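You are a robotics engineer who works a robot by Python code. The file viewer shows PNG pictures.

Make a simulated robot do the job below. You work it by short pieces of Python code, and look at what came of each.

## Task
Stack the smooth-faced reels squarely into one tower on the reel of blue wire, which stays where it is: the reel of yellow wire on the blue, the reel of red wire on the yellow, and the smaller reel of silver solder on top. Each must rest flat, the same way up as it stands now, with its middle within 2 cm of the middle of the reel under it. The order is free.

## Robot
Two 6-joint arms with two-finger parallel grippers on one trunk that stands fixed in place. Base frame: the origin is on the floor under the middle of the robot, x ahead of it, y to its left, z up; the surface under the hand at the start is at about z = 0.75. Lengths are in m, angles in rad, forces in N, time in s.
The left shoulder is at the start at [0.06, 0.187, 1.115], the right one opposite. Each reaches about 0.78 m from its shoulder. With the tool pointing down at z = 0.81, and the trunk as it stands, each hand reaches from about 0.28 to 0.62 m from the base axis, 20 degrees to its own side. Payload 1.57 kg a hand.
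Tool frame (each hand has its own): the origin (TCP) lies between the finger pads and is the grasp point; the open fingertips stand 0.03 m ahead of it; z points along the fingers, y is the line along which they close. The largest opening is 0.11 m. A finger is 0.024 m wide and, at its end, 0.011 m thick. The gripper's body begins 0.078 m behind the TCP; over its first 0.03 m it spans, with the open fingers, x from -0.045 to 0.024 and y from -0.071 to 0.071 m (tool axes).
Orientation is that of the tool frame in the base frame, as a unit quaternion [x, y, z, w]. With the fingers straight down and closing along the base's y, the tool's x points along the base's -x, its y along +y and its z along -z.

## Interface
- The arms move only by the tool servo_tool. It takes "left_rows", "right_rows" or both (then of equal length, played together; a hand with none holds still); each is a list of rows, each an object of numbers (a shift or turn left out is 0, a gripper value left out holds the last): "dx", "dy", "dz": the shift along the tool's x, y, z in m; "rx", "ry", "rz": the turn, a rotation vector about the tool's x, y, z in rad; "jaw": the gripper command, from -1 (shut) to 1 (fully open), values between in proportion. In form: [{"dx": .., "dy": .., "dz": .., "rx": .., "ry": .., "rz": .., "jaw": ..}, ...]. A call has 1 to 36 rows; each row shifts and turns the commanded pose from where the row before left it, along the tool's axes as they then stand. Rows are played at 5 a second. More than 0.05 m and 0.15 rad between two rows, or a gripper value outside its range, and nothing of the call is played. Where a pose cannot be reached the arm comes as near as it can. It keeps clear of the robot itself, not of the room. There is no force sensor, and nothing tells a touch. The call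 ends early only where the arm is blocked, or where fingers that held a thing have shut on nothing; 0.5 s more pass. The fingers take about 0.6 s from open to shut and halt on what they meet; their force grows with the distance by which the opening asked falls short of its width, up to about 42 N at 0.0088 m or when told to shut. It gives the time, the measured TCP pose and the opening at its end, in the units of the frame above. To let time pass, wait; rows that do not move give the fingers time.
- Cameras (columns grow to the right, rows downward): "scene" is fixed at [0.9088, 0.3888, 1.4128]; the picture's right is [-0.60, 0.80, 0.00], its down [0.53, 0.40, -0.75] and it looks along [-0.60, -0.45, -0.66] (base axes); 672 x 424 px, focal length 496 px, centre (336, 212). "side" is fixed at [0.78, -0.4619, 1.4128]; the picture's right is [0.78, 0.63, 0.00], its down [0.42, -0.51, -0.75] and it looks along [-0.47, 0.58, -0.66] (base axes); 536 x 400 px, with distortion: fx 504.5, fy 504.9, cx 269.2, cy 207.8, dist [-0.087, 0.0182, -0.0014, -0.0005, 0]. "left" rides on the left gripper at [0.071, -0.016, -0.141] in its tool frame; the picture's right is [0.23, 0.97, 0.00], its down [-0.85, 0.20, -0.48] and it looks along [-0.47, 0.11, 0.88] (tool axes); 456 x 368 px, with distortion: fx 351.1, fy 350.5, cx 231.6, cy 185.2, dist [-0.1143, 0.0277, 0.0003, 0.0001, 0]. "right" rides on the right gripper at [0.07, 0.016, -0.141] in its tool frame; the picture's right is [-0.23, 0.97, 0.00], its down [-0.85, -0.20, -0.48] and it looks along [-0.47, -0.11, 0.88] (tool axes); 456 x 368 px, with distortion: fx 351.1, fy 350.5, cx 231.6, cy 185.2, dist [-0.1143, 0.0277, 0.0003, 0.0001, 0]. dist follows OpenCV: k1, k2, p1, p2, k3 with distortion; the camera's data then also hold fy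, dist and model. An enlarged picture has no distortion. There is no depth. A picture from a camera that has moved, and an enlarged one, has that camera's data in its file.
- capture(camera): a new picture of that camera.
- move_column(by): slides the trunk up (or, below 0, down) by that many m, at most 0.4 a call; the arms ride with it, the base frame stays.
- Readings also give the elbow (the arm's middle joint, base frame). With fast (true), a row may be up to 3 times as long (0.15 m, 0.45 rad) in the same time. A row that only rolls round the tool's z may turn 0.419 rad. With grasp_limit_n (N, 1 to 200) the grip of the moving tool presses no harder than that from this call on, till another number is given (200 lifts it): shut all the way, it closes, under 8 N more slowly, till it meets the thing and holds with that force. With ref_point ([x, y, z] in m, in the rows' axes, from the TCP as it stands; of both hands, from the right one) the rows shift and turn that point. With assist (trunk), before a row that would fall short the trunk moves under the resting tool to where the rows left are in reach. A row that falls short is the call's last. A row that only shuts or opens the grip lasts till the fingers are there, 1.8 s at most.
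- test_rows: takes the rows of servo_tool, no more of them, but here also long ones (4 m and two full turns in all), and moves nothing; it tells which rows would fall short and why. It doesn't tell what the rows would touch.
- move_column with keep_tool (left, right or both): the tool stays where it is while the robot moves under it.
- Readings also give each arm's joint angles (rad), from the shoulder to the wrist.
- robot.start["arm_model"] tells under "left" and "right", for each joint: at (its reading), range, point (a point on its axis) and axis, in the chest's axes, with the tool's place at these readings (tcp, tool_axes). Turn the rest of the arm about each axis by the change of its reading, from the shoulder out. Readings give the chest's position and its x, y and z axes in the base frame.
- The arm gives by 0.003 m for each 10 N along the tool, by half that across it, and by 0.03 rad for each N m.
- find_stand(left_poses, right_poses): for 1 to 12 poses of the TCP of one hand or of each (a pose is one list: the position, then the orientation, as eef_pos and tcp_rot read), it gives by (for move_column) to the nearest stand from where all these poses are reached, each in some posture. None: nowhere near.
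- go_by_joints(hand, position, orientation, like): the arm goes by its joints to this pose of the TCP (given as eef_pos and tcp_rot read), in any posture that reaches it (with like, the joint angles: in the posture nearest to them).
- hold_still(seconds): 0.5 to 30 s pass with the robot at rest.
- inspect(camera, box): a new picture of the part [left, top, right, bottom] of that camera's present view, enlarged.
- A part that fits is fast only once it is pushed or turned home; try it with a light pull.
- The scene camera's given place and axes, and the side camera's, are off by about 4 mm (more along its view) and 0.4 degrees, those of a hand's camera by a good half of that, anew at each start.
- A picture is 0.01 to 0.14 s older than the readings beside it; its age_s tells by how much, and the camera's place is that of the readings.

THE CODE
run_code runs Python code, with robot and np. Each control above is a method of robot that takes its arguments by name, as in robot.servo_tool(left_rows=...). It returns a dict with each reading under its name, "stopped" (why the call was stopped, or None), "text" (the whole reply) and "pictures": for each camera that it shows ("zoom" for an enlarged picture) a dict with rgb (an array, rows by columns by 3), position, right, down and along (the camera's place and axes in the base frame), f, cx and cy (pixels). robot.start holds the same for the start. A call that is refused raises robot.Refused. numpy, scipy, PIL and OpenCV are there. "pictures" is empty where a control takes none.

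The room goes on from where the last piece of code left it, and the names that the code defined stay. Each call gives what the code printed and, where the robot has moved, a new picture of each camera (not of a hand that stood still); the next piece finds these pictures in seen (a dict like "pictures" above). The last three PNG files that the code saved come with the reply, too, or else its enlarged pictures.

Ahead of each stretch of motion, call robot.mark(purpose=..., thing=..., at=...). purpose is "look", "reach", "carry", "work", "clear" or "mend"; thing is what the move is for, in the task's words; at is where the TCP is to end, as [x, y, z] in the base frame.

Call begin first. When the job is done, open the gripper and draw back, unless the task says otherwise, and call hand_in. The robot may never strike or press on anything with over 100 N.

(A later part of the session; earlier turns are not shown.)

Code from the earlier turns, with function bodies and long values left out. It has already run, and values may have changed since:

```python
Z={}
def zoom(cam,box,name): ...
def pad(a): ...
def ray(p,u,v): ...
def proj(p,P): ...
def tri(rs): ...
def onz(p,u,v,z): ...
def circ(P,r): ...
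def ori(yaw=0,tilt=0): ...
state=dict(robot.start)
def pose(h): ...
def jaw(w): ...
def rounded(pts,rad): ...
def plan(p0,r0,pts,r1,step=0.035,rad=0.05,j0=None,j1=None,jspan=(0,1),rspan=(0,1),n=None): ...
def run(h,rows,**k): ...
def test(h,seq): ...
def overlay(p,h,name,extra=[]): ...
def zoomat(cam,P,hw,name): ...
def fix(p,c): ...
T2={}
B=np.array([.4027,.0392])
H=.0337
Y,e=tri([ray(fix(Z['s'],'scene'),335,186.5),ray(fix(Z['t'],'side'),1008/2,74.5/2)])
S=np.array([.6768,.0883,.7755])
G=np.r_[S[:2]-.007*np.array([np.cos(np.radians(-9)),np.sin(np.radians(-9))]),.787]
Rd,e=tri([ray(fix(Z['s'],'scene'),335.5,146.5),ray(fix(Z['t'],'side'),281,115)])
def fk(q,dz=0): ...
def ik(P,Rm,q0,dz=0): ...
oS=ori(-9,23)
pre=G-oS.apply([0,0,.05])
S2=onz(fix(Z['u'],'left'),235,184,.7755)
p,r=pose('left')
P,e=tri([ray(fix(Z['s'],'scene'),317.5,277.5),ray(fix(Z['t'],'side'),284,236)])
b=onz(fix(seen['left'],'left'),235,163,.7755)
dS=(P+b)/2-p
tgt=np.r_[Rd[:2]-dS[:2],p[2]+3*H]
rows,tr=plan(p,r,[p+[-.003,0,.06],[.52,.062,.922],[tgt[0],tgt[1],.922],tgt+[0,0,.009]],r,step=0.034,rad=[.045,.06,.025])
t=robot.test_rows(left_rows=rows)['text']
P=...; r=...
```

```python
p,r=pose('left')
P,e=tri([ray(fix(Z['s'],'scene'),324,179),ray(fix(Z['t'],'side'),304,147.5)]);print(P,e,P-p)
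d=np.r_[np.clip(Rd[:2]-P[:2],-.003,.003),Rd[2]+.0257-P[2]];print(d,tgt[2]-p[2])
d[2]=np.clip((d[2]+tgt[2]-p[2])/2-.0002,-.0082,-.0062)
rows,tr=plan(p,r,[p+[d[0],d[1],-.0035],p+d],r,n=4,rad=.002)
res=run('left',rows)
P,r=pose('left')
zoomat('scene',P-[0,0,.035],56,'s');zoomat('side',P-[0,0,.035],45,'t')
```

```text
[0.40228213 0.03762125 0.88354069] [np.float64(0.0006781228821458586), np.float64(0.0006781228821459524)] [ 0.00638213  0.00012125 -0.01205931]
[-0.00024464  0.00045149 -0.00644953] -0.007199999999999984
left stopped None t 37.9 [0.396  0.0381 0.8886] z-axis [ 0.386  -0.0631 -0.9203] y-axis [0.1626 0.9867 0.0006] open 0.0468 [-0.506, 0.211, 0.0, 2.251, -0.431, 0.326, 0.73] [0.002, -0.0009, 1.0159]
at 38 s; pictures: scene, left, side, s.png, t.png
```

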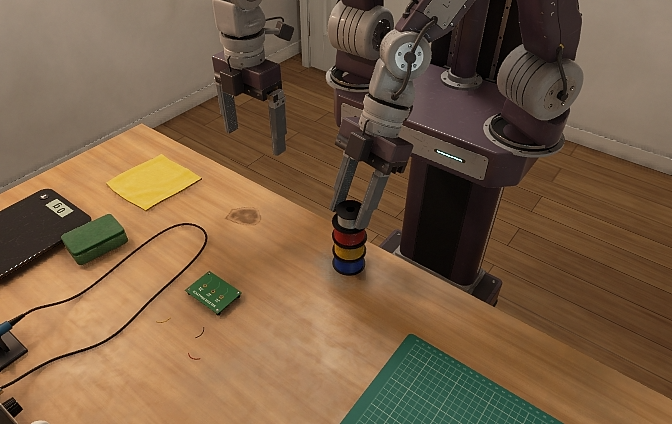

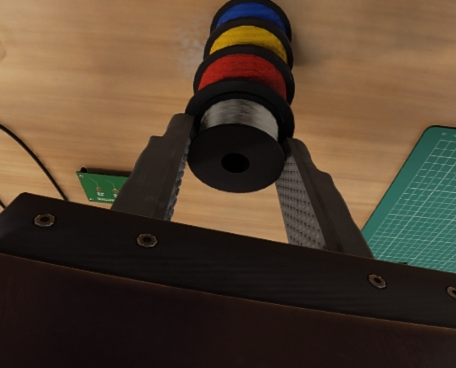

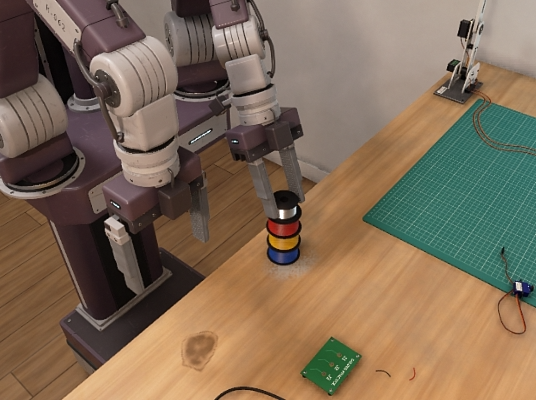

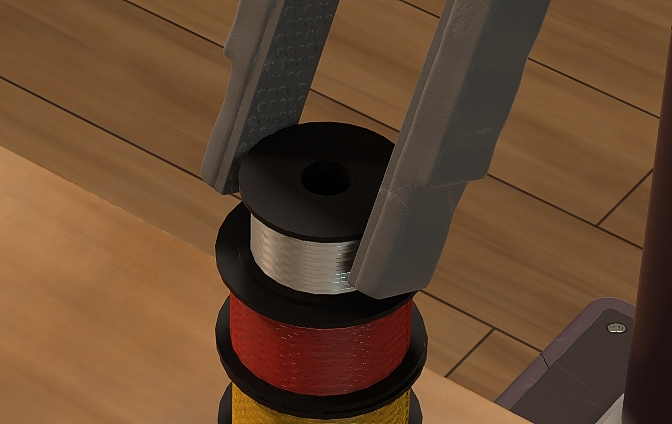

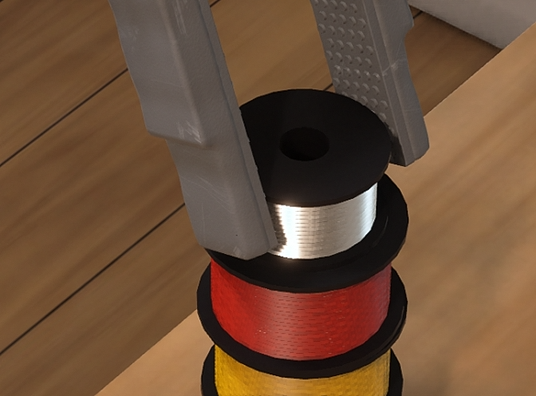

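```python
p,r=pose('left')
W=[.42,.14,.985]
robot.mark(purpose='clear',thing='smaller reel of silver solder',at=W)
rows,tr=plan(p,r,[[p[0],p[1],.965],W],r,step=0.035,rad=.035,j0=.08,j1=.11,jspan=(.1,.7))
print(tr.round(3))
rows=[{'jaw':jaw(.08)}]+rows
t=robot.test_rows(left_rows=rows)['text'];print(t)
if 'every row' in t:
    res=run('left',rows)
    zoomat('scene',np.r_[B,.82],75,'s');zoomat('side',np.r_[B,.82],60,'t')
```

```text
[[0.396 0.038 0.896]
 [0.396 0.038 0.916]
 [0.396 0.039 0.943]
 [0.401 0.058 0.967]
 [0.408 0.088 0.975]
 [0.414 0.114 0.98 ]
 [0.418 0.133 0.984]
 [0.42  0.14  0.985]]
every row is in reach
left stopped None t 40.5 [0.4175 0.1395 0.9829] z-axis [ 0.3858 -0.065  -0.9203] y-axis [ 0.163   0.9866 -0.0014] open 0.1092 [-0.119, -0.01, 0.0, 2.094, 0.028, 0.656, -0.061] [0.0019, -0.0006, 1.0159]
at 40 s; pictures: scene, left, side, s.png, t.png
```

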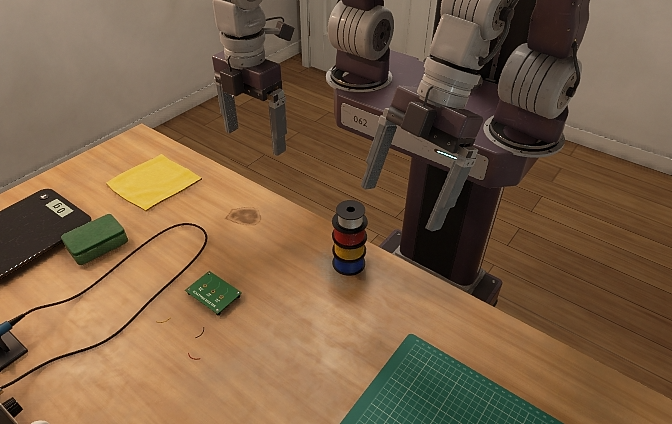

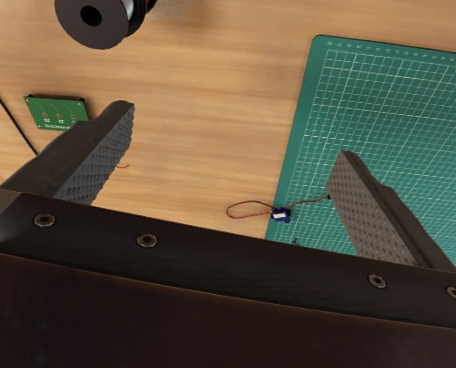

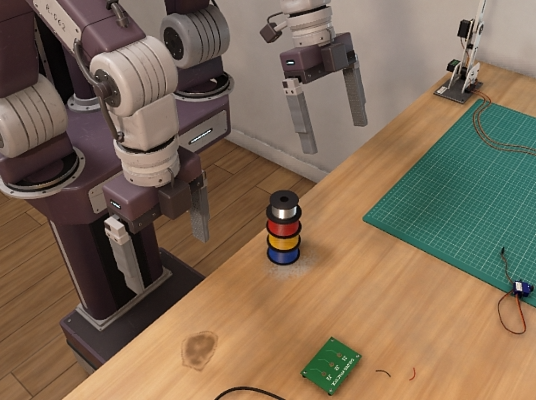

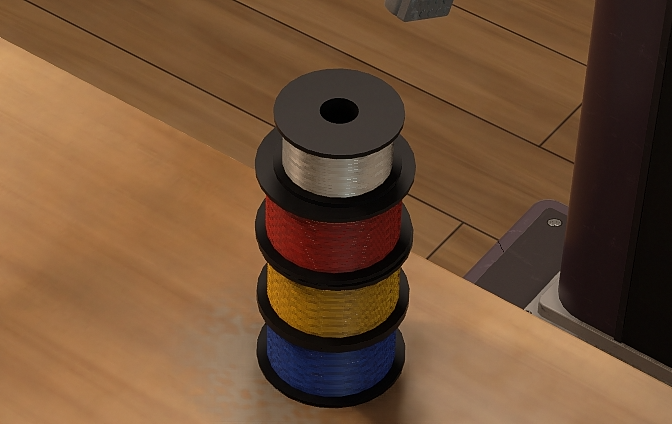

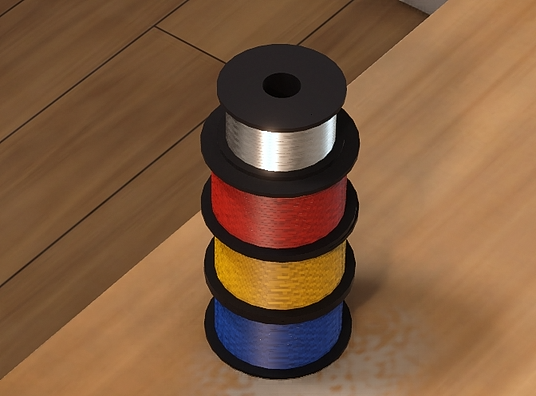

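```python
P,e=tri([ray(fix(Z['s'],'scene'),339.5,111),ray(fix(Z['t'],'side'),282,85.5)])
print('blue',T2['blue'],'yellow',Y,'red',Rd,'silver',P)
ex=[circ(np.r_[T2['blue'][:2],.75],.03),circ(T2['blue'],.03),circ(Y,.03),circ(Rd,.03),circ(P,.024)]
overlay(fix(zoomat('side',np.r_[B,.82],60,'t'),'side'),'left','t',ex)
```

```text
blue [0.40265109 0.03892454 0.78352617] yellow [0.40259734 0.03927816 0.8174458 ] red [0.40203749 0.03807274 0.85139116] silver [0.40166674 0.03890111 0.87738301]
at 40 s; pictures: t.png
```

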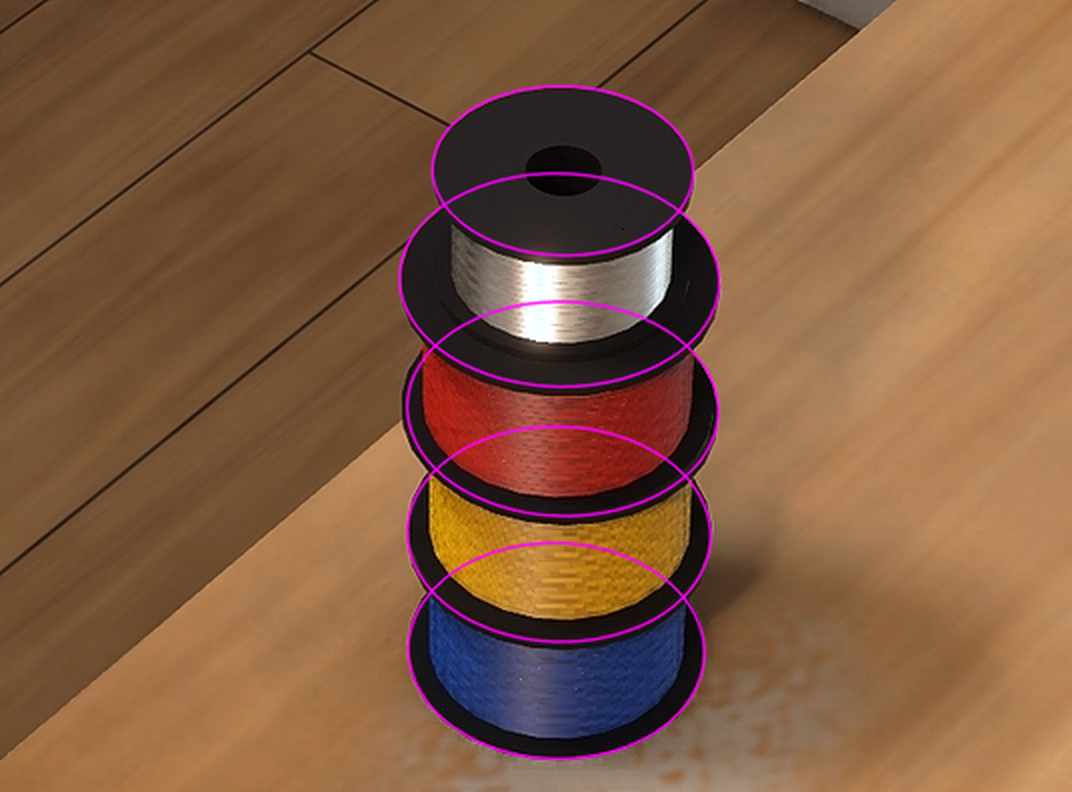

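Request:
hand_in()

```text
Handed in.
```

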